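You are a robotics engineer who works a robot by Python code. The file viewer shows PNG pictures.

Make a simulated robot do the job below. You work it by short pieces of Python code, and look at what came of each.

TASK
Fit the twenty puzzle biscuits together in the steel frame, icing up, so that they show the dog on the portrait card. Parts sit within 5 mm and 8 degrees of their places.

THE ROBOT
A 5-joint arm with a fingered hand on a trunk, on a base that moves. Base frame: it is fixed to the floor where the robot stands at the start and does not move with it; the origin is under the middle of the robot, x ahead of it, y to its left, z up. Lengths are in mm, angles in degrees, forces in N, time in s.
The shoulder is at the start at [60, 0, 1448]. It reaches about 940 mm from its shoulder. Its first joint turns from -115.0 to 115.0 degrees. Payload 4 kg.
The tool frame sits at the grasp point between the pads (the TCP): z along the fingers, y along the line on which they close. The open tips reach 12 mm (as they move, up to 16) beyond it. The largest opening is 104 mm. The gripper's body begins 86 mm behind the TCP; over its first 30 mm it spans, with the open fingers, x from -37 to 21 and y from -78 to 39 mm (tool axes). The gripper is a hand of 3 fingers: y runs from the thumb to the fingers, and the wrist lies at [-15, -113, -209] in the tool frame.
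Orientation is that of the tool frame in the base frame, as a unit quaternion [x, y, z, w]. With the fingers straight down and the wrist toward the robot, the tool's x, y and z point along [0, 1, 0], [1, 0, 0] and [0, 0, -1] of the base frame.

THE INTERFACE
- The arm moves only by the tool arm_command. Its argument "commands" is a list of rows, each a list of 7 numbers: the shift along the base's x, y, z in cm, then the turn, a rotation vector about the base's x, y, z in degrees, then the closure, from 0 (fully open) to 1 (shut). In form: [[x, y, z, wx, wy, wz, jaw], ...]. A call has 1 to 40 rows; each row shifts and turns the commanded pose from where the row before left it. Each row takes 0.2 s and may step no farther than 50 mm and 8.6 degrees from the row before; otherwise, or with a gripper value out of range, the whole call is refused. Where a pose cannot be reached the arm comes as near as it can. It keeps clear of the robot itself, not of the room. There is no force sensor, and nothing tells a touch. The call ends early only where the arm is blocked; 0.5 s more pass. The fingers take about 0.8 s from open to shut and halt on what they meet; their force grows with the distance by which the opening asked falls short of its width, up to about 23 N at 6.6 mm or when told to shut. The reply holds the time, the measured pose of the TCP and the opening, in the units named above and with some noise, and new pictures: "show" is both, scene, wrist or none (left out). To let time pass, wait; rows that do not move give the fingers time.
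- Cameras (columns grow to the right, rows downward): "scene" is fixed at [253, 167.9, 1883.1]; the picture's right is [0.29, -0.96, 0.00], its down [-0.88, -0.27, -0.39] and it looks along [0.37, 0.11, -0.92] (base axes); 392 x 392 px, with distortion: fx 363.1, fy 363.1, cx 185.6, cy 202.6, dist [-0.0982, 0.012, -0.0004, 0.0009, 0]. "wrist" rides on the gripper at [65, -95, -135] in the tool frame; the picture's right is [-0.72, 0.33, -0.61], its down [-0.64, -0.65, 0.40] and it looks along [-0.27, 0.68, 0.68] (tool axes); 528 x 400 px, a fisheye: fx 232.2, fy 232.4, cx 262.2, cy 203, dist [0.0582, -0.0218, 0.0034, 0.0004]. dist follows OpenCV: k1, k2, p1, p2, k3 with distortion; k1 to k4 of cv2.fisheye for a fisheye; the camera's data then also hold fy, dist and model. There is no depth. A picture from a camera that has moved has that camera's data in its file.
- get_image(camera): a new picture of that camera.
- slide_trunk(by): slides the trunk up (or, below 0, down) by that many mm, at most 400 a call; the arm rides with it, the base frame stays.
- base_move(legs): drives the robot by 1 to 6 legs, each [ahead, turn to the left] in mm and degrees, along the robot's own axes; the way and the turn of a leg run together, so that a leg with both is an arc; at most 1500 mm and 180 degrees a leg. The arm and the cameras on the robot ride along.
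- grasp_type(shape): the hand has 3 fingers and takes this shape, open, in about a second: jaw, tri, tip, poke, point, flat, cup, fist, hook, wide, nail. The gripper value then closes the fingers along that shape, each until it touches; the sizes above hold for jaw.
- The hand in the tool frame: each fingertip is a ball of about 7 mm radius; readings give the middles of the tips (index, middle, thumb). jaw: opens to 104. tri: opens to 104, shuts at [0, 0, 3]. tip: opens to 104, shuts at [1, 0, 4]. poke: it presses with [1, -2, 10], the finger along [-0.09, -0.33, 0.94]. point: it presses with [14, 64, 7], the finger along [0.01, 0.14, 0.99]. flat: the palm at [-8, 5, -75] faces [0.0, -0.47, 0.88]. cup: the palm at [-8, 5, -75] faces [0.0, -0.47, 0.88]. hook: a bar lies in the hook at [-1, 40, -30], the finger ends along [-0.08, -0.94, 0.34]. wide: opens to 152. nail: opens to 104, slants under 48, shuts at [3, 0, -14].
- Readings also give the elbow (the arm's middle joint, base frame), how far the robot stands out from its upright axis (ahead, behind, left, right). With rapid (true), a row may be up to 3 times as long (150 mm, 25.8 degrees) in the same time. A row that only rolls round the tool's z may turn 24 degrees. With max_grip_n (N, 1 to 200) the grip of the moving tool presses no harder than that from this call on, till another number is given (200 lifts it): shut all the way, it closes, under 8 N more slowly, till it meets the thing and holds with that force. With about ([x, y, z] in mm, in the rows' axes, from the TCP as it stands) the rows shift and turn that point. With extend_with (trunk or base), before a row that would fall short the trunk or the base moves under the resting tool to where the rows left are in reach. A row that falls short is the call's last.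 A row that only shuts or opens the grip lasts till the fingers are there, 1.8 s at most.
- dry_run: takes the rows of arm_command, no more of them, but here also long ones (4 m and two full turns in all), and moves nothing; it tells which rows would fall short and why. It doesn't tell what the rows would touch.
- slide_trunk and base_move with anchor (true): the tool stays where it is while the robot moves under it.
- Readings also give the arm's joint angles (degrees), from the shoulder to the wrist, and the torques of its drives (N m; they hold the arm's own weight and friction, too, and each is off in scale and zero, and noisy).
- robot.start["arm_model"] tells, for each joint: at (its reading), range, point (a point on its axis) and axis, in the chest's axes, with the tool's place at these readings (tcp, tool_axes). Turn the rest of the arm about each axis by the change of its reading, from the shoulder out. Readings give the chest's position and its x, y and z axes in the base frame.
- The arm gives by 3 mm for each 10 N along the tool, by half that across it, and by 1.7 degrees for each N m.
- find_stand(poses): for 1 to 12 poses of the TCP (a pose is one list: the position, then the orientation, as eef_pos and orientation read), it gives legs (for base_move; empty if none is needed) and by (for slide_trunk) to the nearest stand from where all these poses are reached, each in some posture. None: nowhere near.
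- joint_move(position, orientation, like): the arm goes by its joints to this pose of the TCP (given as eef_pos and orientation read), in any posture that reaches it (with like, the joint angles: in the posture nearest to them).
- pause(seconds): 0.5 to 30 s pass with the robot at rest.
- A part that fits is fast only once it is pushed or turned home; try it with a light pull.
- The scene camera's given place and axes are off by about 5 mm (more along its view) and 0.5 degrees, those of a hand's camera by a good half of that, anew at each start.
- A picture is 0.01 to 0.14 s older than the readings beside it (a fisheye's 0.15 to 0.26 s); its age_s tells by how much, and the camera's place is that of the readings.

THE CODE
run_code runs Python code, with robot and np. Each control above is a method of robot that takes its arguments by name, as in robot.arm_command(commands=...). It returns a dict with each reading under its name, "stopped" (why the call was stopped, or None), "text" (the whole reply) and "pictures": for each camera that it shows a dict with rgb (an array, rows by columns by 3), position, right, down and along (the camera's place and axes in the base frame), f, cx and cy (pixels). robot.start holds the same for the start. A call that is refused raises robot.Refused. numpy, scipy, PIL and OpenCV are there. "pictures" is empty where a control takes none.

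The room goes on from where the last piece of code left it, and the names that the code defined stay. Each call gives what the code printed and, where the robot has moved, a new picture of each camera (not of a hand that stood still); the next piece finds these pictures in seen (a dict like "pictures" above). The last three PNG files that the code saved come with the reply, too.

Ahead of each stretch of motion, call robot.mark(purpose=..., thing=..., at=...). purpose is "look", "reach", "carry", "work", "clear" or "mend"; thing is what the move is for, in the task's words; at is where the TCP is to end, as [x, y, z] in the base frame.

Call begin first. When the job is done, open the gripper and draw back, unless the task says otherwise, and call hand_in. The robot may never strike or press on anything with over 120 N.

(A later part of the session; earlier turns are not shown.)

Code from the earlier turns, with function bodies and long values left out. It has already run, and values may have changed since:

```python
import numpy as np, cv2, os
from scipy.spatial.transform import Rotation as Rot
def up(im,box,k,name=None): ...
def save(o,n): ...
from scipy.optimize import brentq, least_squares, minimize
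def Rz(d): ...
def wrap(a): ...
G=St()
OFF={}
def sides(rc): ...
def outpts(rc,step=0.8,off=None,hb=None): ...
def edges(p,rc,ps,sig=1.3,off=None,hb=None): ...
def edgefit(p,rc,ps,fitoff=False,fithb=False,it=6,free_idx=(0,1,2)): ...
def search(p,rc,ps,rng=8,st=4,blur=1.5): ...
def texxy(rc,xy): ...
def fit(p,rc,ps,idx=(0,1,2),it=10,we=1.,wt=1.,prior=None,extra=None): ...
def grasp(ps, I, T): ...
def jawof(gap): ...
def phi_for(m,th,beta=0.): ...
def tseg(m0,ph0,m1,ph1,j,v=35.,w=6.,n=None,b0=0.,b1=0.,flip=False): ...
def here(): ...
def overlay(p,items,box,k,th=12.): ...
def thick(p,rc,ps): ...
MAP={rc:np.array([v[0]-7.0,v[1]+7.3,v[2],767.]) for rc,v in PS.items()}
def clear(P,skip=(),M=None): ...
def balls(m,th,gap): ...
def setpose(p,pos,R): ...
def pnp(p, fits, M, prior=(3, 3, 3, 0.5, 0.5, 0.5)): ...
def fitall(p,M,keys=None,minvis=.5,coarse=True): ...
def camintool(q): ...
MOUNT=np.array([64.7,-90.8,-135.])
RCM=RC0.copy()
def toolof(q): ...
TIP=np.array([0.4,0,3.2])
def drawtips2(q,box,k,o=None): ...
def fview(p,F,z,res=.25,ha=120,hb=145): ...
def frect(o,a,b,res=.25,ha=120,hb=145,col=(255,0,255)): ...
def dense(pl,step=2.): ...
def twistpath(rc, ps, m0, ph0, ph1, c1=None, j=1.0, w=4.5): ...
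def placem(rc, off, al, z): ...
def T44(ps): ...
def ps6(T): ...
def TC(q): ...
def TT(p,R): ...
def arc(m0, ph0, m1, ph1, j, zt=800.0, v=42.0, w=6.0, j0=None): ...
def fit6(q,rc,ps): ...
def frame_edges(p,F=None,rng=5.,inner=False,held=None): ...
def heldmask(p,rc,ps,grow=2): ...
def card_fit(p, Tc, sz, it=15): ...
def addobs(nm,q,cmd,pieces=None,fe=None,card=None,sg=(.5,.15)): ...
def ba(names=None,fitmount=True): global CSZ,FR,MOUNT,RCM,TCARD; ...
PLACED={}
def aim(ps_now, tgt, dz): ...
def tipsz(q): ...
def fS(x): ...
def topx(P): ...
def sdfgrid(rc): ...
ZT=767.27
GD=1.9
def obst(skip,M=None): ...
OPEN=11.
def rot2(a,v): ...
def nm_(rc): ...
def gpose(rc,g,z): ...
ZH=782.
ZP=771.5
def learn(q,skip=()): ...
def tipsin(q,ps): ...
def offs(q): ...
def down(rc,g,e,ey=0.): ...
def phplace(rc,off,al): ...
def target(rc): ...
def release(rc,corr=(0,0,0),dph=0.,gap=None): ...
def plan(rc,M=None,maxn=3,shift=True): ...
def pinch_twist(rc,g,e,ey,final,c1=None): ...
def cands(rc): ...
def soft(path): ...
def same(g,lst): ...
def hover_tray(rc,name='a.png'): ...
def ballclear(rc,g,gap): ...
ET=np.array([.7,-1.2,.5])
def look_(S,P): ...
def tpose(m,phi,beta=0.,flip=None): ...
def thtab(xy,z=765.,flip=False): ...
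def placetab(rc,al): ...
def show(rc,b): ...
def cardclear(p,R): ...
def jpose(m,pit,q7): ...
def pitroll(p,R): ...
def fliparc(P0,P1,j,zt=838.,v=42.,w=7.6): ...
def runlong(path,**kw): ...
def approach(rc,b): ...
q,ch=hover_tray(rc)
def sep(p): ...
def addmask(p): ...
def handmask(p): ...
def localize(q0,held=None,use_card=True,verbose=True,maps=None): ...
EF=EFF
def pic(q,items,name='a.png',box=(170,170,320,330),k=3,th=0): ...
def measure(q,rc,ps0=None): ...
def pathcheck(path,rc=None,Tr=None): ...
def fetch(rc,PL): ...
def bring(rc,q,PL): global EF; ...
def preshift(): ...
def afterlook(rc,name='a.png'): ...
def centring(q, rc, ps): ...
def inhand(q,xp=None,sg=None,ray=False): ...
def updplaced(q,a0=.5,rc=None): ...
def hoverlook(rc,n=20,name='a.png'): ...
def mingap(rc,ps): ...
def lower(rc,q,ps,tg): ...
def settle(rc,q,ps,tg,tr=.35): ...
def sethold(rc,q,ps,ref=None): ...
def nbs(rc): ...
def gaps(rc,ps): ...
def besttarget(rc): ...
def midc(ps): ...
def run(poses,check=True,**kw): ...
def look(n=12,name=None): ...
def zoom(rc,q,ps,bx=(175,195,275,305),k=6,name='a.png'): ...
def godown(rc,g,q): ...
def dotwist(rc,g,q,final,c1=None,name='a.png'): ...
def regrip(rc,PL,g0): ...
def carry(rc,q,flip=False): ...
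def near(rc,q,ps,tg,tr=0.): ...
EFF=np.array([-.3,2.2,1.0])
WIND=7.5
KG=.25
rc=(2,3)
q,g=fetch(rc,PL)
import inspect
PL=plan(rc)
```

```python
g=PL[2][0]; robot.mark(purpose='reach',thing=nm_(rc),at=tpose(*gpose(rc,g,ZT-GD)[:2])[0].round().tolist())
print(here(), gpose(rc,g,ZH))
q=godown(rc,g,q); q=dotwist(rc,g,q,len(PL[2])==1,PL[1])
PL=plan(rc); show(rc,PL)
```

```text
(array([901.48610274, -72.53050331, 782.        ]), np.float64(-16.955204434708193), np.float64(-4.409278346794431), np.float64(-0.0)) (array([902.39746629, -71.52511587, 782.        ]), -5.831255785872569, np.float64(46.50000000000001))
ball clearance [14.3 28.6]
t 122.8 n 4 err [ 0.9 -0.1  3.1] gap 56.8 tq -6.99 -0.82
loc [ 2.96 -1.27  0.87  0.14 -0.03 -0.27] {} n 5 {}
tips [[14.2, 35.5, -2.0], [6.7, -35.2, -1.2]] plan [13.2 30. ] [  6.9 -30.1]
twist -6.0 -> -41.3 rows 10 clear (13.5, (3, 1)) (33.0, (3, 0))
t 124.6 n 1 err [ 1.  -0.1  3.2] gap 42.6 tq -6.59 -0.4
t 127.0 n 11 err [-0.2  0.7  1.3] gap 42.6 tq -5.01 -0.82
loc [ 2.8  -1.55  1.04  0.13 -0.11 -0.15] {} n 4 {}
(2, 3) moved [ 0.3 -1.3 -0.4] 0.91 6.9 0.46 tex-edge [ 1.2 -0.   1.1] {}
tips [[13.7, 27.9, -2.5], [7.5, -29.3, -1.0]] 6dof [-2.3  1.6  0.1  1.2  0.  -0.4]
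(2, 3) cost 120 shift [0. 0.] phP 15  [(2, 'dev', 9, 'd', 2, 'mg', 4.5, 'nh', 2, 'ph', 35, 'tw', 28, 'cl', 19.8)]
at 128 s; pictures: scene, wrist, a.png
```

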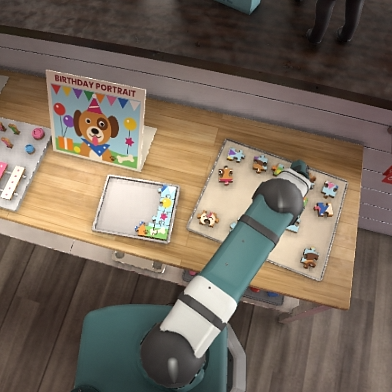

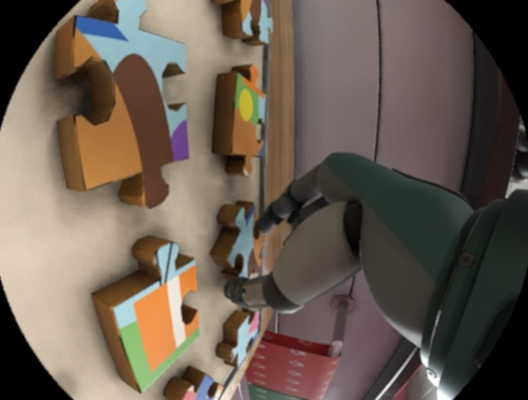

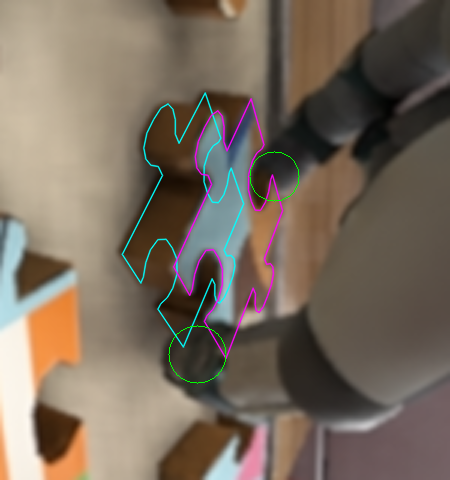

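```python
g0=g; g=PL[2][0]; h=here(); gap0=np.linalg.norm(g0['I']-g0['T'])-14; bc=ballclear(rc,g0,gap0+9); print('opening clearance',bc)
j0=jawof(gap0+(9 if bc.min()>8.5 else 5)); m,ph,gap=gpose(rc,g,ZH); m=m-ET*[1,1,0]; j=jawof(gap+OPEN)
if abs(j-j0)*104.3<3.2: j=j0
print(gap0,gap,j0,j,ph)
robot.mark(purpose='reach',thing=nm_(rc),at=tpose([m[0],m[1],ZT-GD],ph)[0].round().tolist())
up_=np.r_[h[0][:2],ZH-1]; path=[(G.p,G.R,j0),(*tpose(h[0]+[0,0,7],h[2]),j0),(*tpose(up_,h[2]),j0)]+tseg(up_,h[2],m,ph,j,w=6.3)
print(len(path)); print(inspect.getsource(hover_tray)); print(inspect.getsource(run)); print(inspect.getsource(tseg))
r=run(path); q,ch=hover_tray(rc); print(ch, MAP[rc])
```

```text
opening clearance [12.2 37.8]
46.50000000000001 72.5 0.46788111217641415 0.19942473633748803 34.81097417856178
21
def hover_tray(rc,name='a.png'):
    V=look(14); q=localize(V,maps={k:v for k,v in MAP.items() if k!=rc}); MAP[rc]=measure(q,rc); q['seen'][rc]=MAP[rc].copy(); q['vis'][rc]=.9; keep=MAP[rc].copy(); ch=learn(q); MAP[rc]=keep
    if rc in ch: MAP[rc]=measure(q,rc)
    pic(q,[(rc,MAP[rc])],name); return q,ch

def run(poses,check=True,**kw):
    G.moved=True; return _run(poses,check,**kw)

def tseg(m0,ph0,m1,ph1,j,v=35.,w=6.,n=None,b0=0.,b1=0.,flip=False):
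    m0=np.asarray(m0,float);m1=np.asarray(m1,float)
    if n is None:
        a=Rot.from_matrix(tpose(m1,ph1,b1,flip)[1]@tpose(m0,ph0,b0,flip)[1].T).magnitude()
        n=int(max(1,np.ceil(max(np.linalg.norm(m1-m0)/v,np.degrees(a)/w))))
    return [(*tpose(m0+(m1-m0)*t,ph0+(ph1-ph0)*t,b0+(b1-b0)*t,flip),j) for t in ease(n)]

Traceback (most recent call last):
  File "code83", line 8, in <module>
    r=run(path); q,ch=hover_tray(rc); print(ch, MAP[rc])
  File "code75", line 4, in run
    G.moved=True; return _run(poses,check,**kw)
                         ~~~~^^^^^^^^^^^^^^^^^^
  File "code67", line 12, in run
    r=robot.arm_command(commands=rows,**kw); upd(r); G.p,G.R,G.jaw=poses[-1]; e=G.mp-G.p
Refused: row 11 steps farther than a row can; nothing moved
at 128 s; pictures: scene, wrist
```

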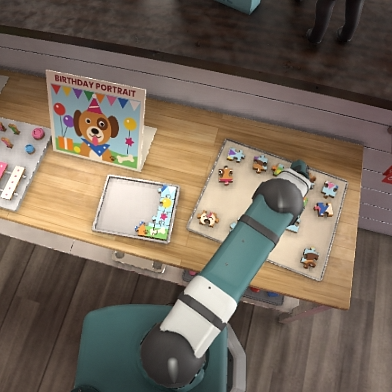

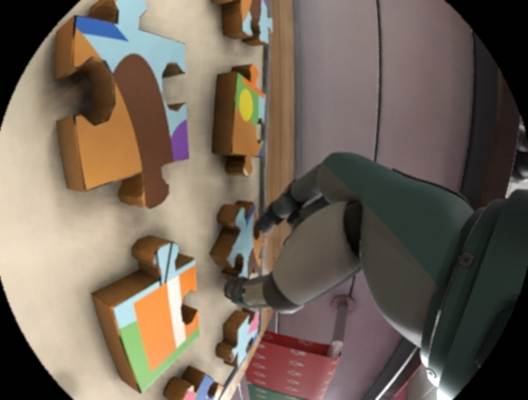

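```python
def steps(path):
    P=[(G.p,G.R,G.jaw)]+list(path)
    return np.array([[np.linalg.norm(b[0]-a[0]),np.degrees(Rot.from_matrix(b[1]@a[1].T).magnitude())] for a,b in zip(P,P[1:])])
print(steps(path).round(1).T)
```

```text
[[0.  7.  9.5 0.2 0.3 0.3 0.3 0.3 0.3 0.3 0.3 0.4 0.4 0.5 0.5 0.6 0.6 0.5 0.5 0.4 0.3]
 [0.  0.  0.  2.8 3.6 4.4 5.2 6.1 7.1 7.9 8.7 9.2 9.3 9.  8.4 7.5 6.6 5.6 4.7 3.8 3. ]]
at 128 s; pictures: none, as the robot has not moved
```

```python
def swing(m0,ph0,m1,ph1,j,w=7.6):
    # rows of nearly even turn, eased at both ends
    t=np.linspace(0,1,61); Rs=[tpose(m0+(m1-m0)*s,ph0+(ph1-ph0)*s)[1] for s in t]
    a=np.r_[0,np.cumsum([np.degrees(Rot.from_matrix(b@c.T).magnitude()) for c,b in zip(Rs,Rs[1:])])]+1e-6*t
    A=a[-1]; n=int(np.ceil(max(A/w,np.linalg.norm(m1-m0)/25,1))); wts=np.r_[.5,np.ones(max(n-1,0)),.6,.2]; cum=np.cumsum(wts)/wts.sum()
    return [(*tpose(m0+(m1-m0)*s,ph0+(ph1-ph0)*s),j) for s in np.interp(cum*A,a,t)]
def regrip(rc,PL,g0,go=True):
    g=PL[2][0]; h=here(); gap0=np.linalg.norm(g0['I']-g0['T'])-14; bc=ballclear(rc,g0,gap0+9); print('opening clearance',bc)
    j0=jawof(gap0+(9 if bc.min()>8.5 else 5)); m,ph,gap=gpose(rc,g,ZH); m=m-ET*[1,1,0]; j=jawof(gap+OPEN)
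    if abs(j-j0)*104.3<3.2: j=j0
    robot.mark(purpose='reach',thing=nm_(rc),at=tpose([m[0],m[1],ZT-GD],ph)[0].round().tolist())
    up_=np.r_[h[0][:2],ZH-1]; path=[(G.p,G.R,j0),(*tpose(h[0]+[0,0,7],h[2]),j0),(*tpose(up_,h[2]),j0)]+swing(up_,h[2],m,ph,j)
    assert steps(path)[:,1].max()<8.5
    r=run(path); q,ch=hover_tray(rc)
    if not go or rc in ch: return q,None
    q=godown(rc,g,q); q=dotwist(rc,g,q,len(PL[2])==1,PL[1]); return q,g
q,g=regrip(rc,PL,g0,go=False); print(MAP[rc]); PL=plan(rc); show(rc,PL)
```

```text
opening clearance [12.2 37.8]
t 133.2 n 20 err [-1.1  0.8  2.5] gap 83.4 tq -6.26 -0.81
loc [ 2.01 -0.34  0.21  0.08  0.   -0.14] {} n 3 {}
(2, 3) moved [ 0.2  0.4 -0.2] 0.82 5.1 0.34 tex-edge [ 0.4  0.3 -1.4] {}
[904.55172438 -62.48338273 -63.47342973 767.27      ]
(2, 3) cost 120 shift [0. 0.] phP 15  [(2, 'dev', 9, 'd', 2, 'mg', 4.5, 'nh', 2, 'ph', 35, 'tw', 29, 'cl', 19.3)]
at 134 s; pictures: scene, wrist, a.png
```

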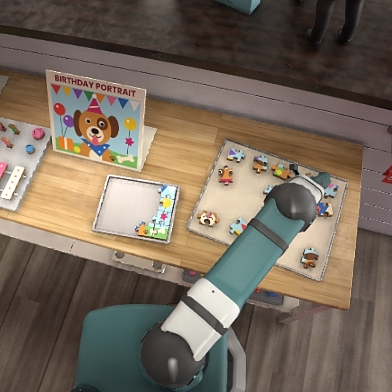

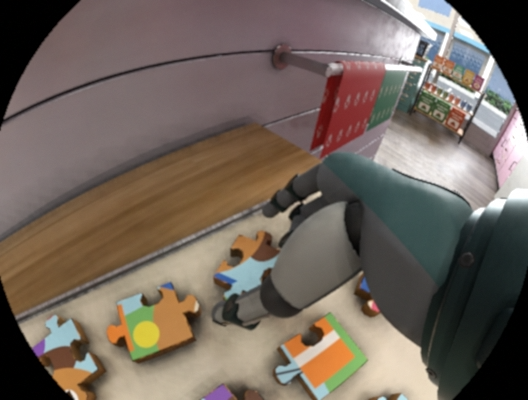

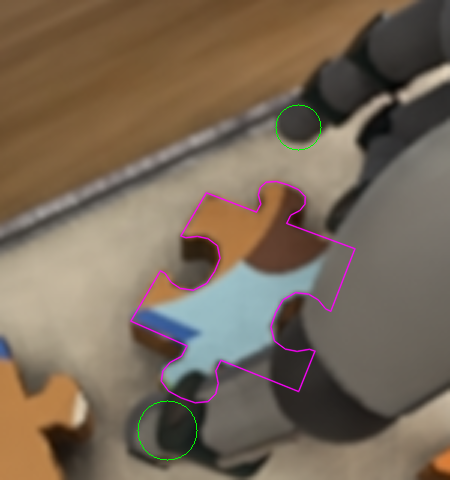

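```python
g=PL[2][0]; q=godown(rc,g,q); q=dotwist(rc,g,q,True,PL[1])
```

```text
ball clearance [19.8 20.3]
t 134.8 n 4 err [-1.   2.7  1.6] gap 83.4 tq -5.74 -0.85
loc [ 1.4   0.81 -0.19  0.02 -0.01  0.03] {} n 3 {}
tips [[46.4, 4.0, -4.1], [-50.4, -1.2, -4.0]] plan [43.2  3.5] [-43.3   0.5]
twist 35.0 -> 7.6 rows 8 clear (20.7, (3, 1)) (30.1, (3, 1))
t 136.8 n 2 err [-0.6  1.3  1.6] gap 67.8 tq -5.87 -0.97
t 138.9 n 9 err [-1.3  1.6  3. ] gap 67.7 tq -6.66 -0.68
loc [ 1.11 -0.68  0.68  0.02 -0.02 -0.13] {} n 5 {}
(2, 3) moved [ 0.7 -3.4  0.3] 0.9 6.1 0.39 tex-edge [ 0.3  0.3 -0.3] {('v', 1, 3): (2.4, 0.82), ('v', 2, 3): (2.4, 3.52)}
tips [[41.3, 3.2, -1.8], [-43.0, 0.9, -1.3]] 6dof [-0.3  0.4 -0.2  0.8 -1.   0.6]
at 139 s; pictures: scene, wrist, a.png
```

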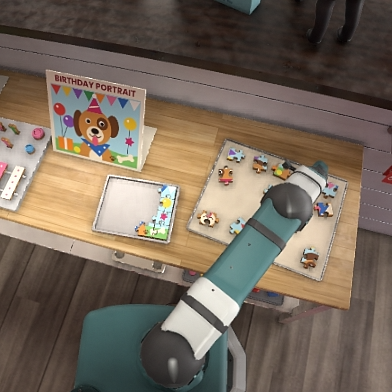

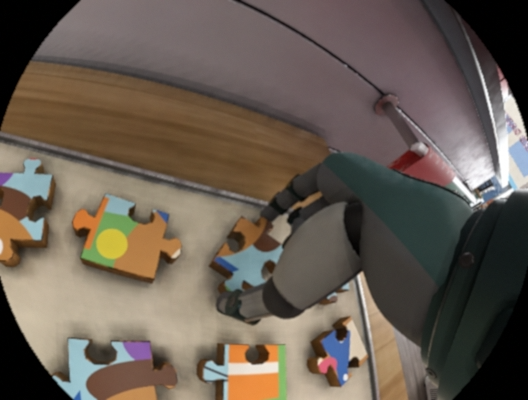

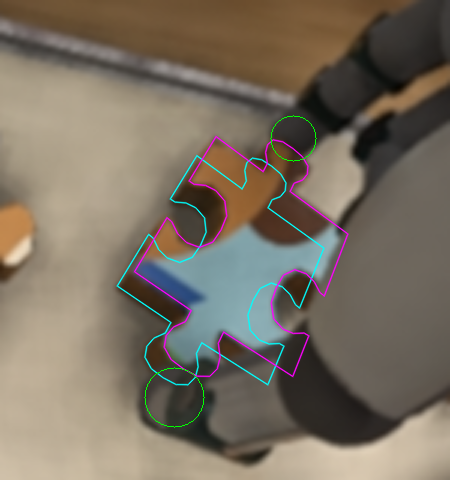

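```python
q,ps,tg=bring(rc,q,PL)
```

```text
centring 1.2 refined [-0.27  0.15  0.32 -1.71 -0.35 -0.32] 3.8
expected [620.6 415.7   6.4 787.5  -1.5  -0.6] spring -7.1
rows 19 card 145 lowest [764. 781. 790. 794.] 774.7
t 143.5 n 19 err [-0.7  1.6  2.4] gap 67.7 tq -1.29 -0.88
loc [-0.61  2.68  1.17  0.18  0.13 -0.18] {'fe': {0: -0.2, 1: 0.1, 2: 0.0, 3: -0.1}, 'card': 0.04} n 2 {(3, 3): (0.4, 0.2, 0.9, 0.76)}
in hand [ 0.01  0.18 -0.13 -7.39  0.4   0.29] 4.8 56
piece [619.9 418.7   6.5 788.5  -1.7  -0.1] err [-0.83  2.72 -0.  ] tgt shift [0.59 0.21 0.15] {(2, 4): -0.24, (3, 3): -0.68, 'wall': 37.6} tips z [786.3 787. ]
at 144 s; pictures: scene, wrist, a.png
```

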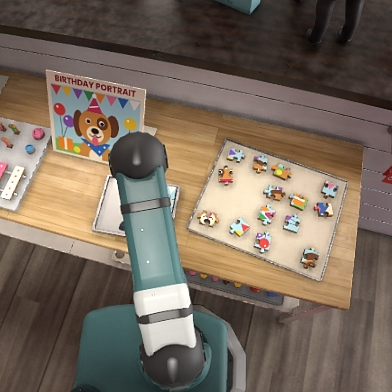

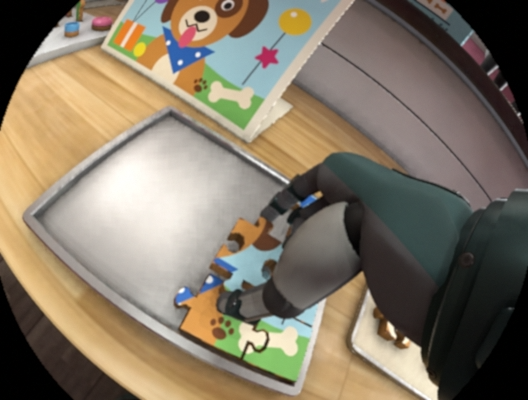

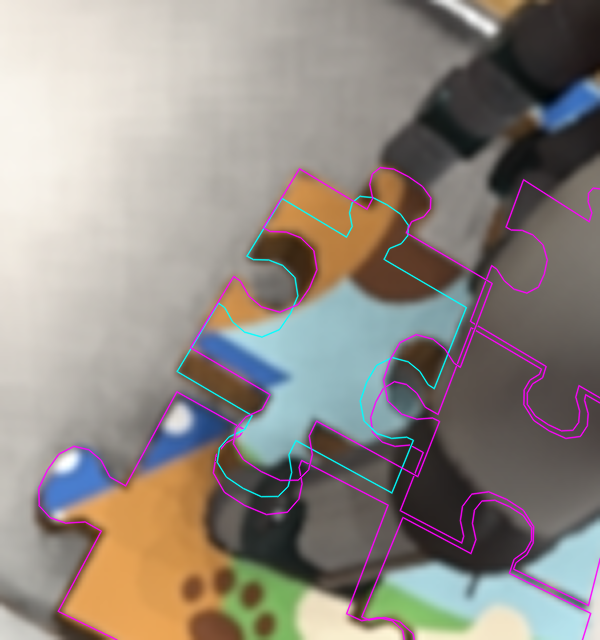

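```python
q,ps,tg,ok=settle(rc,q,ps,tg)
```

```text
near [ 0.83 -2.67 -1.86] -0.29
t 144.7 n 2 err [-0.3  2.5  3. ] gap 67.7 tq -1.46 -0.87
loc [-0.64  3.2   1.25  0.34  0.13 -0.29] {'fe': {0: -0.2, 1: 0.2, 2: -0.0, 3: -0.0}, 'card': 0.03} n 2 {(3, 3): (0.2, 0.0, 0.1, 0.77)}
in hand [ 0.02  0.17 -0.14 -7.7   0.61  0.25] 4.7 23
piece [620.7 416.5   6.4 786.7  -2.2   0. ] err [-0.11  0.49 -0.19] tgt shift [0.66 0.22 0.21] {(2, 4): 0.55, (3, 3): 0.55, 'wall': 38.2} tips z [784.6 785.2]
lower [ 0.07 -0.32 -4.69] -0.14
t 146.5 n 4 err [-0.5  1.7  2. ] gap 67.7 tq -1.2 -0.81
loc [-0.6   2.44  1.22 -0.    0.07  0.08] {'fe': {0: -0.1, 1: 0.2, 2: -0.1, 3: -0.2}, 'card': 0.04} n 2 {(3, 3): (-0.1, -0.3, -0.5, 0.76)}
in hand [-0.05  0.17 -0.23 -7.48  0.95  1.34] 4.7 25
piece [620.8 415.5   8.  781.9  -2.5   0.1] err [ 0.04 -0.51  1.42] tgt shift [0.59 0.09 0.22] {(2, 4): 0.49, (1, 4): 1.09, (3, 3): -0.13, 'wall': 38.1} tips z [780.7 780.4]
t 148.9 n 4 err [-1.2  0.9  1.5] gap 84.7 tq -1.4 -0.89
loc [-1.15  2.68  0.97  0.04  0.05  0.11] {'fe': {0: -0.2, 1: 0.3, 2: -0.1, 3: -0.0}, 'card': 0.04} n 2 {}
PLACED (2, 3) [ 0.32 -0.49  0.97] 0.95 5.5 dz,tilt 1.1 [-0.7  0.9] {(2, 4): 0.84, (1, 4): 1.14, (3, 3): 0.14, 'wall': 37.8}
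at 149 s; pictures: scene, wrist, b.png, a.png
```

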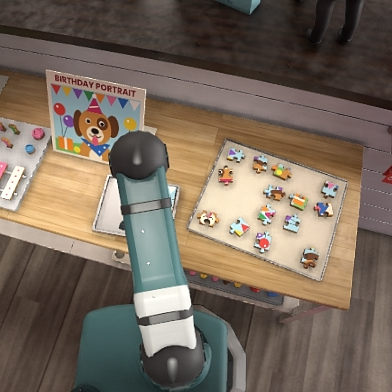

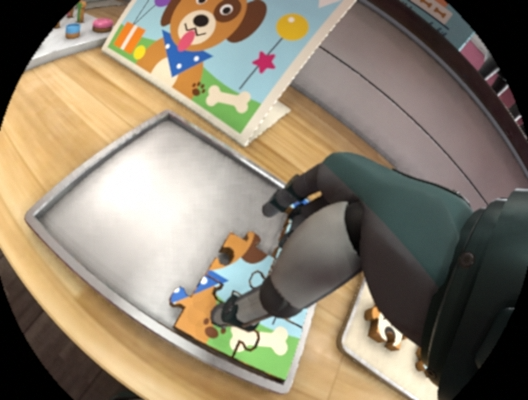

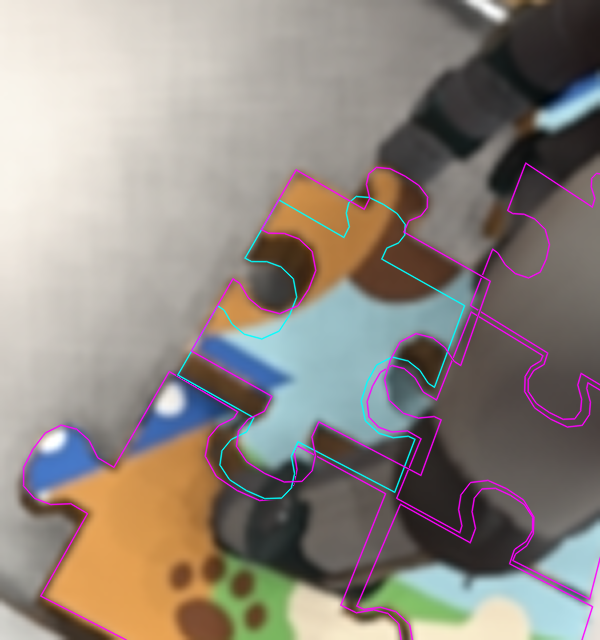

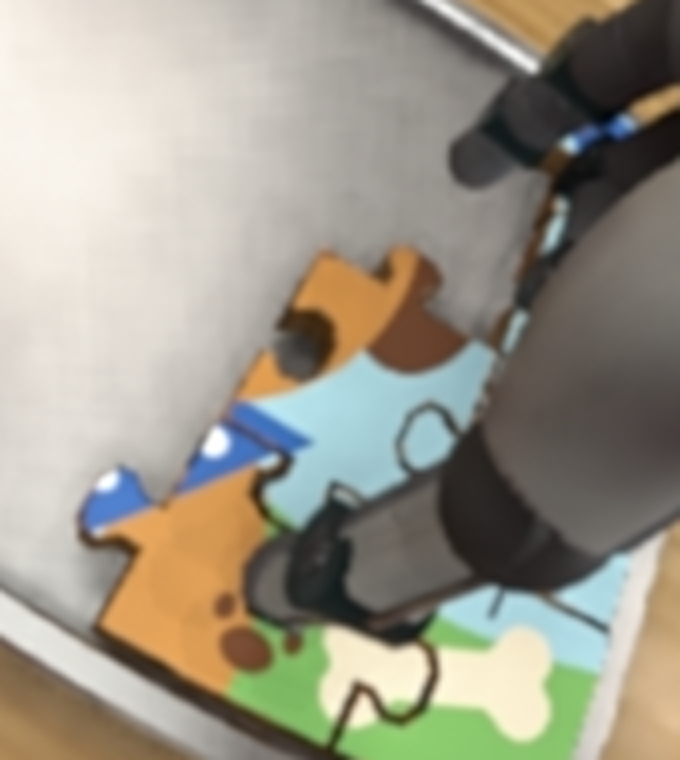

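```python
def frontier():
    return [(r_,c_) for r_ in range(4) for c_ in range(5) if (r_,c_) not in PLACED and (r_==3 or (r_+1,c_) in PLACED) and (c_==4 or (r_,c_+1) in PLACED)]
PLS={}
for k in frontier(): PLS[k]=plan(k); show(k,PLS[k])
```

```text
(1, 3) cost 209 shift [0. 0.] phP 10 FLIP [(192, 'dev', 12, 'd', 12, 'mg', 2.5, 'nh', 0, 'ph', 42, 'tw', 37, 'cl', 12.4)]
(3, 2) cost 168 shift [0. 0.] phP 33 FLIP [(182, 'dev', 7, 'd', 4, 'mg', 4.5, 'nh', 1, 'ph', 37, 'tw', 8, 'cl', 13.2)]
at 149 s; pictures: none, as the robot has not moved
```

```python
rc=(3,2); PL=PLS[rc]; q,g=fetch(rc,PL)
```

```text
t 153.4 n 19 err [-0.5  0.9  2.6] gap 72.5 tq -4.87 -0.95
loc [ 2.27 -1.87  1.24 -0.09 -0.06 -0.08] {} n 3 {}
(3, 2) moved [ 0.4 -0.2  1.1] 0.8 5.6 0.3 tex-edge [-0.6 -0.1 -0.3] {}
ball clearance [15.2 22.7]
t 154.9 n 4 err [-0.4  0.9  1.5] gap 72.5 tq -4.65 -1.01
loc [ 1.65 -1.32  0.86 -0.   -0.08 -0.14] {} n 3 {}
tips [[-34.8, -5.0, -2.6], [50.1, -2.3, -1.7]] plan [-30.1  -5.1] [43.1 -2.5]
twist 35.7 -> 25.3 rows 3 clear (18.6, (0, 3)) (33.5, (3, 0))
t 157.0 n 2 err [-1.2  1.9  1.3] gap 57.6 tq -4.59 -0.88
t 158.0 n 4 err [-0.2  1.8  1.9] gap 56.8 tq -5.29 -0.74
loc [ 1.58 -0.89  1.45  0.05 -0.14 -0.2 ] {} n 3 {}
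(3, 2) moved [ 0.2  0.2 -0.2] 0.9 7.5 0.43 tex-edge [-0.5 -1.  -0.2] {}
tips [[-27.3, -4.1, -2.5], [44.1, -1.3, -1.7]] 6dof [-0.6  1.  -0.2  2.3 -2.9  1.7]
at 159 s; pictures: scene, wrist, a.png
```

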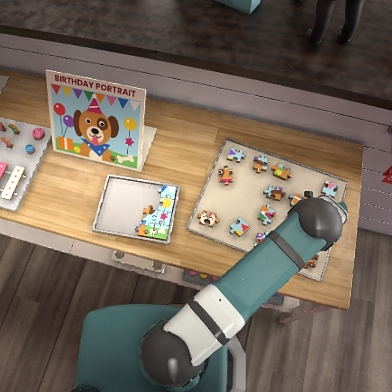

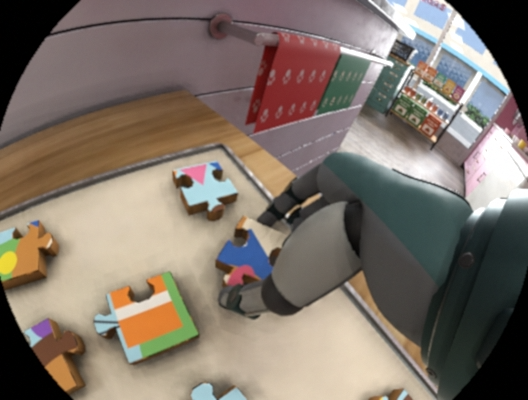

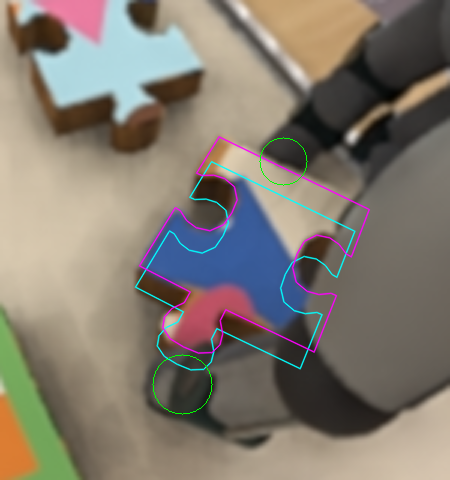

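```python
q,ps,tg=bring(rc,q,PL)
```

```text
centring -0.6 refined [-0.03 -0.14  0.33 -1.24 -0.65 -0.41] 2.7
expected [567.6 454.9   6.9 787.    3.    1.1] spring -6.6
rows 41 card 134 lowest [765. 783. 794. 801.] 773.5
t 164.8 n 29 err [-0.7  0.7  1.6] gap 56.8 tq -4.97 0.39
t 167.3 n 12 err [-0.7  2.4  1.3] gap 56.8 tq -4.95 0.73
loc [-0.17  3.29 -0.31 -0.14 -0.37 -0.19] {'fe': {1: -0.4, 2: -0.2, 3: -0.8}} n 7 {(3, 3): (-0.2, -0.3, -0.6, 0.83)}
in hand [ 0.09  0.33  0.04 -4.76 -0.06 -0.51] 3.6 45
piece [567.4 458.    6.1 786.5   1.    0.5] err [ 0.08  0.72 -0.63] tgt shift [ 0.14 -0.3   0.35] {(3, 3): 0.89, 'wall': 3.0} tips z [783.4 784.6]
at 168 s; pictures: scene, wrist, a.png
```

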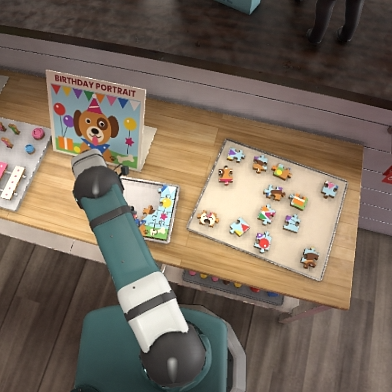

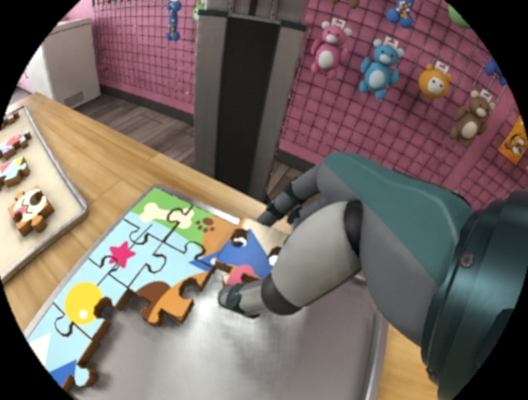

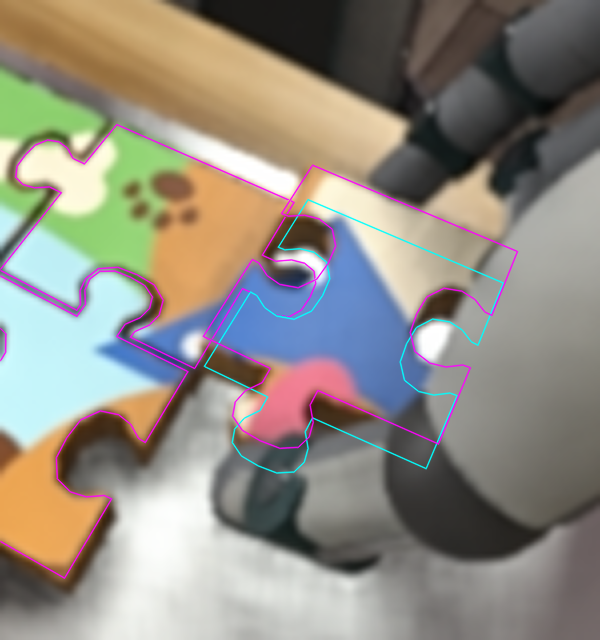

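```python
q,ps,tg,ok=settle(rc,q,ps,tg)
```

```text
near [ 0.01 -0.8  -0.22] -0.94
t 168.4 n 2 err [-1.3  1.4  2.1] gap 56.8 tq -4.99 0.76
loc [-0.67  2.87  0.7  -0.18 -0.34 -0.18] {'fe': {1: -0.4, 2: 0.0, 3: -0.7}} n 7 {(3, 3): (0.0, -0.1, -0.2, 0.82)}
in hand [ 0.1   0.37  0.02 -4.91 -0.03 -0.6 ] 3.8 19
piece [566.9 456.6   6.7 787.4   2.1   0.7] err [-0.58 -0.36 -0.08] tgt shift [ 0.24 -0.38  0.36] {(3, 3): 0.88, 'wall': 2.3} tips z [784.2 785.4]
lower [ 0.41  0.25 -8.49] -0.09
t 170.6 n 4 err [-0.1  1.8  0.8] gap 56.8 tq -5.13 0.84
loc [-0.96  3.4  -0.09 -0.07 -0.17  0.06] {'fe': {1: -0.0, 2: -0.2, 3: -0.7}} n 7 {(3, 3): (0.1, -0.1, -0.8, 0.88)}
in hand [ 0.11  0.37  0.01 -4.86 -0.09 -0.6 ] 3.6 13
piece [567.  457.4   7.  778.1   2.2   0.9] err [-0.96  0.41  0.1 ] tgt shift [ 0.69 -0.39  0.47] {(3, 3): 0.25, 'wall': 2.4} tips z [775. 776.]
t 173.1 n 6 err [-1.   1.5  2.2] gap 72.9 tq -5.23 0.79
loc [-1.14  2.19  0.51 -0.08 -0.08 -0.01] {'fe': {1: -0.8, 2: 0.3, 3: -0.6}} n 7 {(0, 4): (0.7, -0.0, 0.2, 0.99)}
PLACED (3, 2) [ 0.29 -0.76  1.12] 0.81 6.6 dz,tilt 0.5 [0.8 2.7] {(3, 3): 1.09, 'wall': 2.6}
at 174 s; pictures: scene, wrist, b.png, a.png
```

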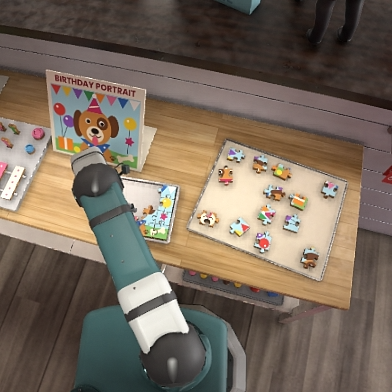

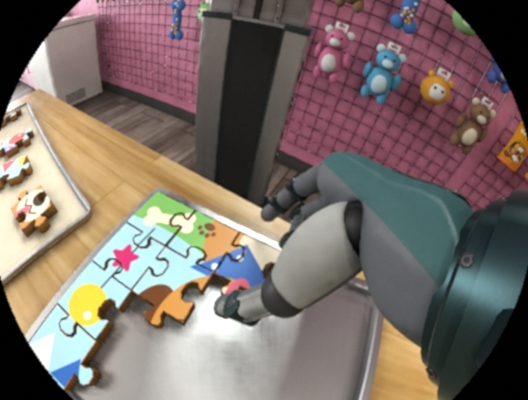

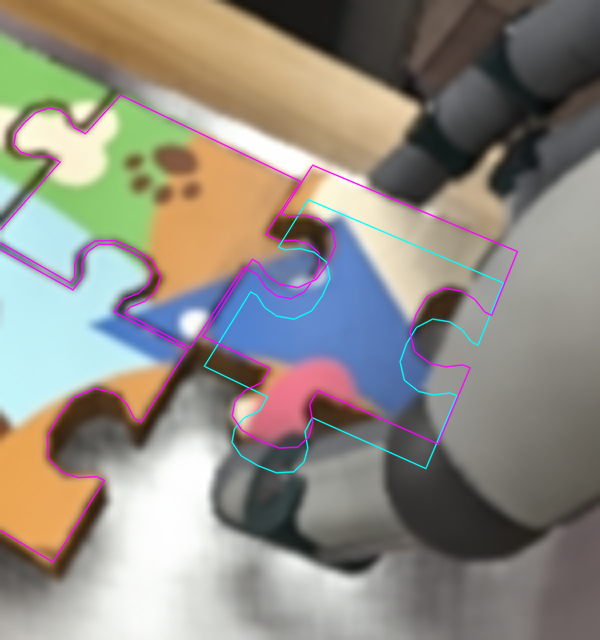

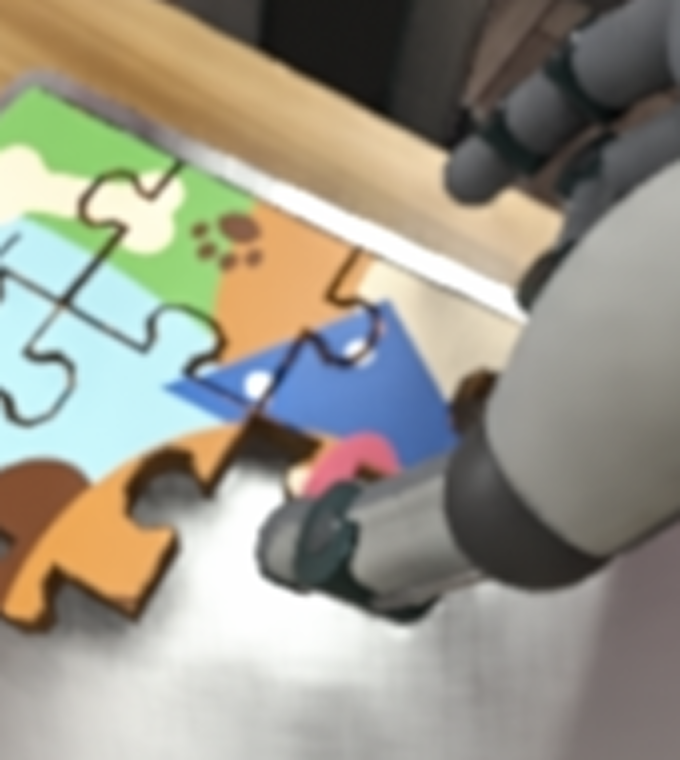

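```python
PLS={}
for k in frontier(): PLS[k]=plan(k); show(k,PLS[k])
```

```text
(1, 3) cost 209 shift [0. 0.] phP 10 FLIP [(192, 'dev', 12, 'd', 12, 'mg', 2.5, 'nh', 0, 'ph', 42, 'tw', 37, 'cl', 12.4)]
(2, 2) cost 173 shift [0. 0.] phP 24 FLIP [(186, 'dev', 6, 'd', -10, 'mg', 5.0, 'nh', 0, 'ph', -3, 'tw', -39, 'cl', 20.7)]
(3, 1) cost 122 shift [0. 0.] phP 23  [(6, 'dev', 6, 'd', 1, 'mg', 4.5, 'nh', 0, 'ph', -7, 'tw', -46, 'cl', 12.5)]
at 174 s; pictures: none, as the robot has not moved
```

```python
rc=(2,2); PL=PLS[rc]; q,g=fetch(rc,PL)
```

```text
rows 31 card 146 lowest [796. 807. 812. 813.] 773.2
t 180.1 n 31 err [-2.9  2.4 -0.7] gap 56.8 tq -1.48 -0.7
loc [-3.04  1.77 -0.33 -0.12 -0.02  0.2 ] {'fe': {0: -0.4, 3: 0.1}} n 8 {(1, 2): (0.0, 0.9, -0.6, 0.76), (0, 4): (1.3, -0.0, 1.1, 1.0)}
(2, 2) moved [-0.1  0.4 -0.2] 1.0 7.1 0.39 tex-edge [ 0.1 -0.5 -0.3] {}
ball clearance [47.  21.5]
t 181.7 n 4 err [-2.   2.6  1.4] gap 56.8 tq -1.37 -0.66
loc [-2.14  2.4   0.2  -0.06 -0.03  0.15] {'fe': {0: -0.1, 3: 0.0}} n 8 {(1, 2): (-0.0, 0.9, -1.4, 0.77), (0, 4): (1.2, -0.2, 1.1, 1.0)}
tips [[-36.2, 4.8, -3.4], [35.2, 13.6, -1.6]] plan [-30.1   6.9] [30.  13.2]
twist -3.4 -> 29.8 rows 10 clear (37.3, (0, 0)) (99, None)
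t 183.7 n 2 err [-1.7  3.4  1.1] gap 43.5 tq -1.44 -0.78
t 186.2 n 11 err [-1.2  1.5  3. ] gap 43.3 tq 0.17 -0.97
loc [-1.62  2.77  1.17  0.05 -0.21 -0.16] {'fe': {0: -0.4, 3: 0.0}} n 4 {(0, 4): (1.2, -0.3, 1.0, 1.0)}
(2, 2) moved [2.8 0.8 0.1] 0.96 8.7 0.63 tex-edge [-1.5 -1.1 -1.2] {('v', 1, 2): (2.4, 4.67), ('v', 2, 2): (-4.8, -3.54)}
tips [[-26.2, 8.5, -1.6], [30.8, 13.7, -1.3]] 6dof [-2.5  0.7  2.5  3.6  5.  -1.8]
at 187 s; pictures: scene, wrist, a.png
```

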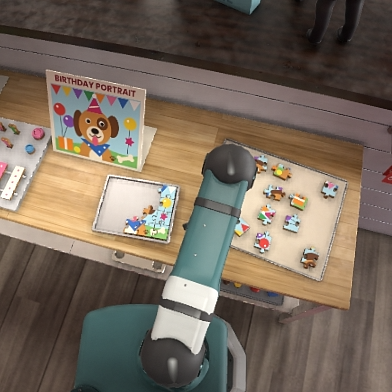

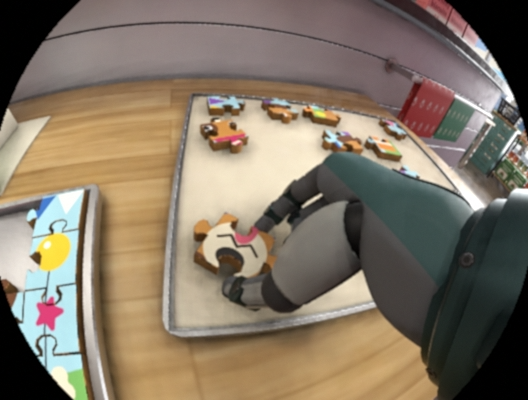

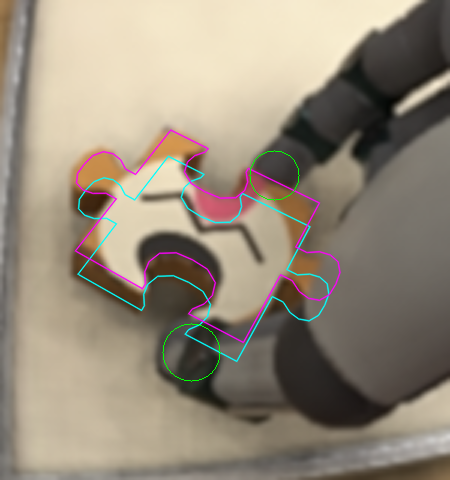

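```python
bx=(180,200,290,310); p6=fit6(q,rc,MAP[rc]); print(p6[0],p6[2])
save(np.hstack([up(q['avg'],bx,5),overlay(q,[(rc,MAP[rc])],bx,5,12)]),'a.png')
qr,pr=G.ref
save(np.hstack([up(qr['avg'],bx,5),overlay(qr,[(rc,pr)],bx,5,12)]),'b.png')
print(sides(rc),{k:OFF[k] for _,k,kd in sides(rc) if kd!='flat'})
```

```text
[669.91614492 227.84720313 141.66330463 770.8807863    4.96823613  -1.7840254 ] {'vis': 0.95, 'tex': 8.1, 'edge': 0.35, 'ne': 73, 'sd': [0.27, 0.1, 0.25, 0.42, 0.52, 0.51]}
[(array([1., 0.]), ('v', 1, 2), 'sock'), (array([0., 1.]), ('h', 2, 1), 'tab'), (array([-1.,  0.]), ('v', 2, 2), 'sock'), (array([ 0., -1.]), ('h', 2, 2), 'tab')] {('v', 1, 2): 2.4, ('h', 2, 1): -2.4, ('v', 2, 2): -4.8, ('h', 2, 2): 0}
at 187 s; pictures: a.png, b.png
```

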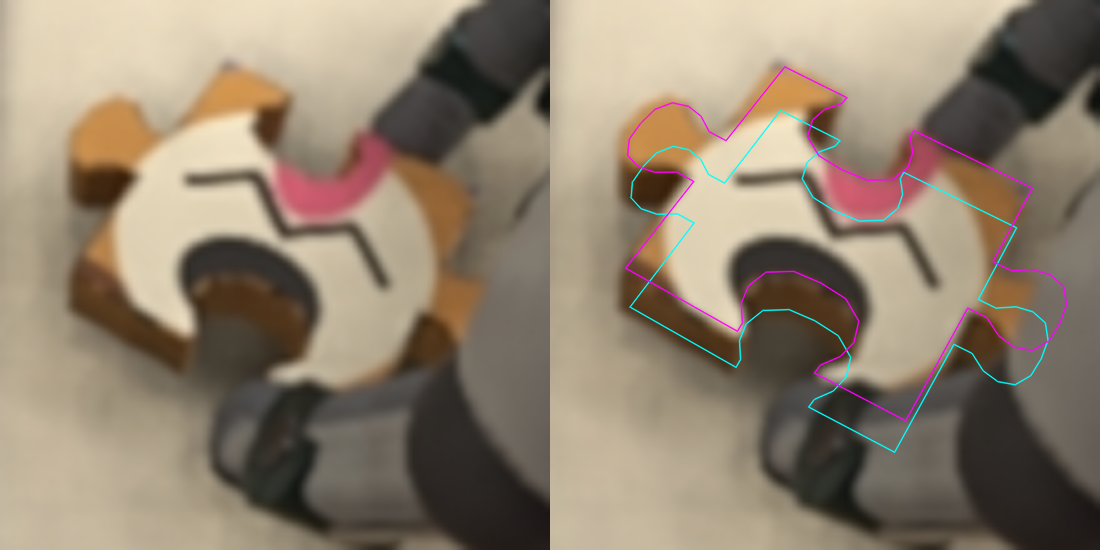

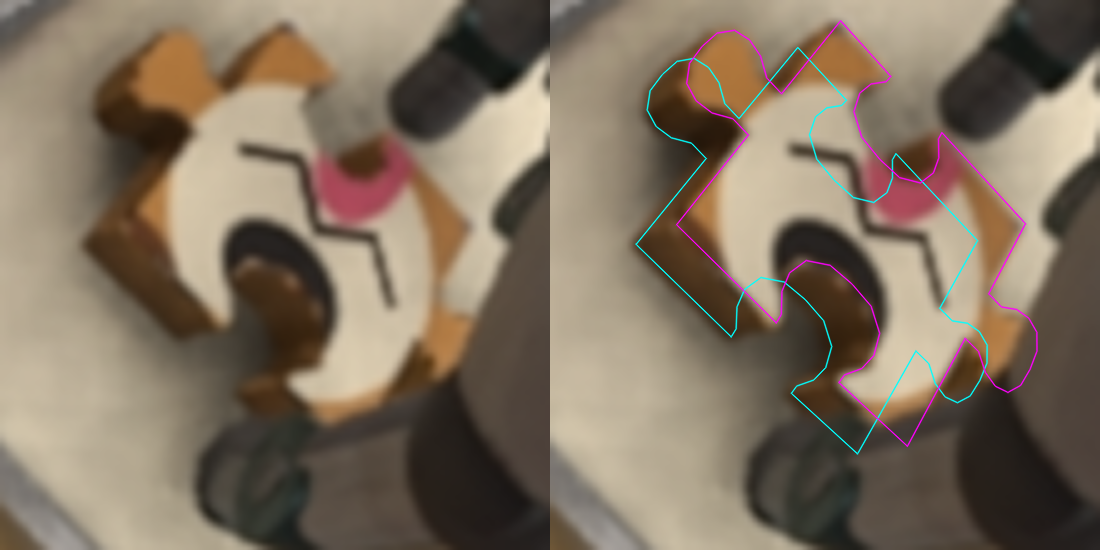

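```python
def carry(rc,q,flip=False,go=True):
    p4=MAP[rc][:4].copy(); p6=fit6(q,rc,p4)[0]; use6=p6[3]-ZT>1.5 and np.hypot(*p6[4:])>2.5 and abs((p6[3]-ZT)-np.radians(np.hypot(*p6[4:]))*30)<1.5
    p2=sethold(rc,q,p6 if use6 else p4,G.ref); h=here(); psc=ps6(TC(setpose(q,G.p+G.R@MOUNT,G.R@RCM))@G.hold['TCP'])
    done=np.degrees(Rot.from_matrix(G.R.T@T44(p2)[:3,:3]@Rz(p2[2]).T@G.R).as_rotvec()[1]) if use6 else 0.
    Tr=np.linalg.inv(TT(G.p,G.R))@T44(psc); tg=besttarget(rc); al=wrap(h[1]-psc[2]); off=rot2(-psc[2],h[0][:2]-psc[:2]); mP,ph=phplace(rc,off,al)
    sp=np.clip(G.tw[1]-G.tw[0],-WIND,WIND)+KG*G.tw[2]-done; Trs=TT(TIP,np.eye(3))@TT(np.zeros(3),Rot.from_euler('y',sp,degrees=True).as_matrix())@TT(-TIP,np.eye(3))@Tr
    def f(x):
        p6=ps6(TT(*tpose(x[:3],x[3],flip=flip))@Trs); return np.r_[midc(p6)[:2]+EF[:2]-tg[:2],wrap(p6[2]-tg[2]),p6[3]+EF[2]-(ZP+16.5)]
    x=least_squares(f,np.r_[mP,ph]).x; print('held',p2.round(1),use6,'expected',ps6(TT(*tpose(x[:3],x[3],flip=flip))@Trs).round(1),'spring',round(sp,1),'done',round(done,1),'phi',round(x[3],1))
    path=soft(fliparc((G.p,G.R),tpose(x[:3],x[3],flip=True),1.) if flip else arc(h[0],h[2],x[:3],x[3],1.,zt=812)); low=pathcheck(path,rc,Trs)
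    assert low[3:].min()>772.5
    if not go: return
    robot.mark(purpose='carry',thing=nm_(rc),at=(path[-1][0]-[0,0,6]).round().tolist()); r=runlong(path); MAP.pop(rc); G.flip=flip; return r
EF=EFF; carry(rc,q,True,go=False)
```

```text
centring -1.2 refined [ 0.17  0.14 -0.01 -0.62 -0.67 -0.27] 5.1
held [670.2 227.9 141.4 770.8   4.1  -2. ] True expected [615.1 461.2   6.2 787.   -3.   -1.4] spring 0.6 done 4.5 phi 28.1
rows 38 card 100 lowest [768. 787. 799. 804.] 772.9
at 187 s; pictures: none, as the robot has not moved
```

```python
q,ps,tg=bring(rc,q,PL)
```

```text
centring -1.2 refined [ 0.17  0.14 -0.01 -0.62 -0.67 -0.27] 5.1
held [670.2 227.9 141.4 770.8   4.1  -2. ] True expected [615.1 461.2   6.2 787.   -3.   -1.4] spring 0.6 done 4.5 phi 28.1
rows 38 card 100 lowest [768. 787. 799. 804.] 772.9
t 194.8 n 38 err [-1.7  0.5  1.4] gap 43.0 tq -5.8 0.8
loc [-0.65  3.48 -0.6  -0.03 -0.23 -0.08] {'fe': {0: -0.6, 2: 0.7, 3: -0.9}} n 6 {(0, 4): (1.0, -0.1, 0.7, 1.0), (2, 3): (0.0, -0.0, -0.3, 0.77)}
in hand [-0.15  0.11 -0.31  3.17  0.02  0.5 ] 4.3 68
piece [614.6 464.8   6.6 786.6  -5.6  -2.1] err [-0.04  0.91  0.36] tgt shift [ 0.24 -0.27 -0.18] {(2, 3): 0.36, (3, 2): 0.72, 'wall': 51.1} tips z [781.4 782.6]
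at 195 s; pictures: scene, wrist, a.png
```

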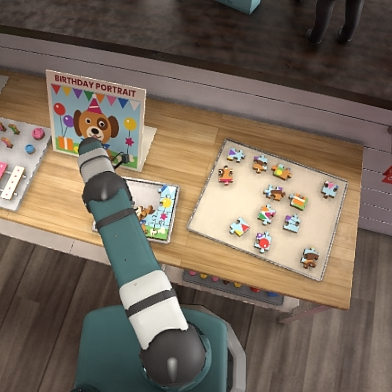

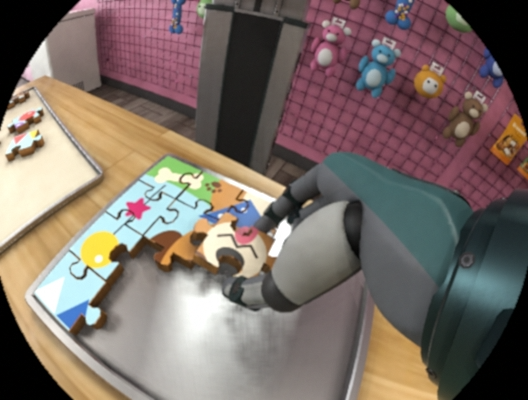

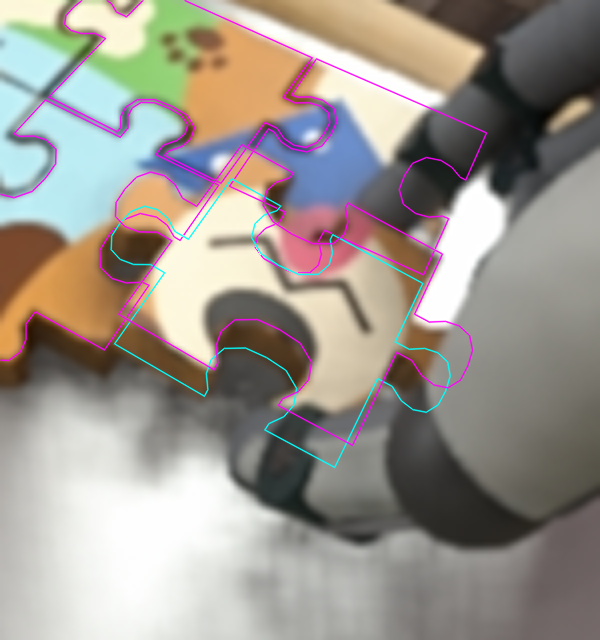

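```python
r=lower(rc,q,ps,tg); q,ps,tg=hoverlook(rc,name='b.png'); zoom(rc,q,ps)
```

```text
lower [ 0.06 -0.6  -1.87] 0.24
t 196.1 n 4 err [-1.9  1.2  3.4] gap 43.0 tq -5.89 0.77
loc [-0.66  4.08  0.8  -0.03 -0.18  0.16] {'fe': {0: -0.7, 2: 0.6, 3: -0.8}} n 6 {(2, 3): (0.1, 0.0, -0.0, 0.77)}
in hand [-0.11  0.12 -0.39  3.27  0.07  0.53] 4.4 27
piece [614.7 464.8   6.6 786.1  -5.9  -2.1] err [-0.02  0.85  0.3 ] tgt shift [ 0.25 -0.26 -0.1 ] {(2, 3): 0.43, (3, 2): 0.78, 'wall': 51.1} tips z [780.9 782.1]
at 197 s; pictures: scene, wrist, b.png, a.png
```

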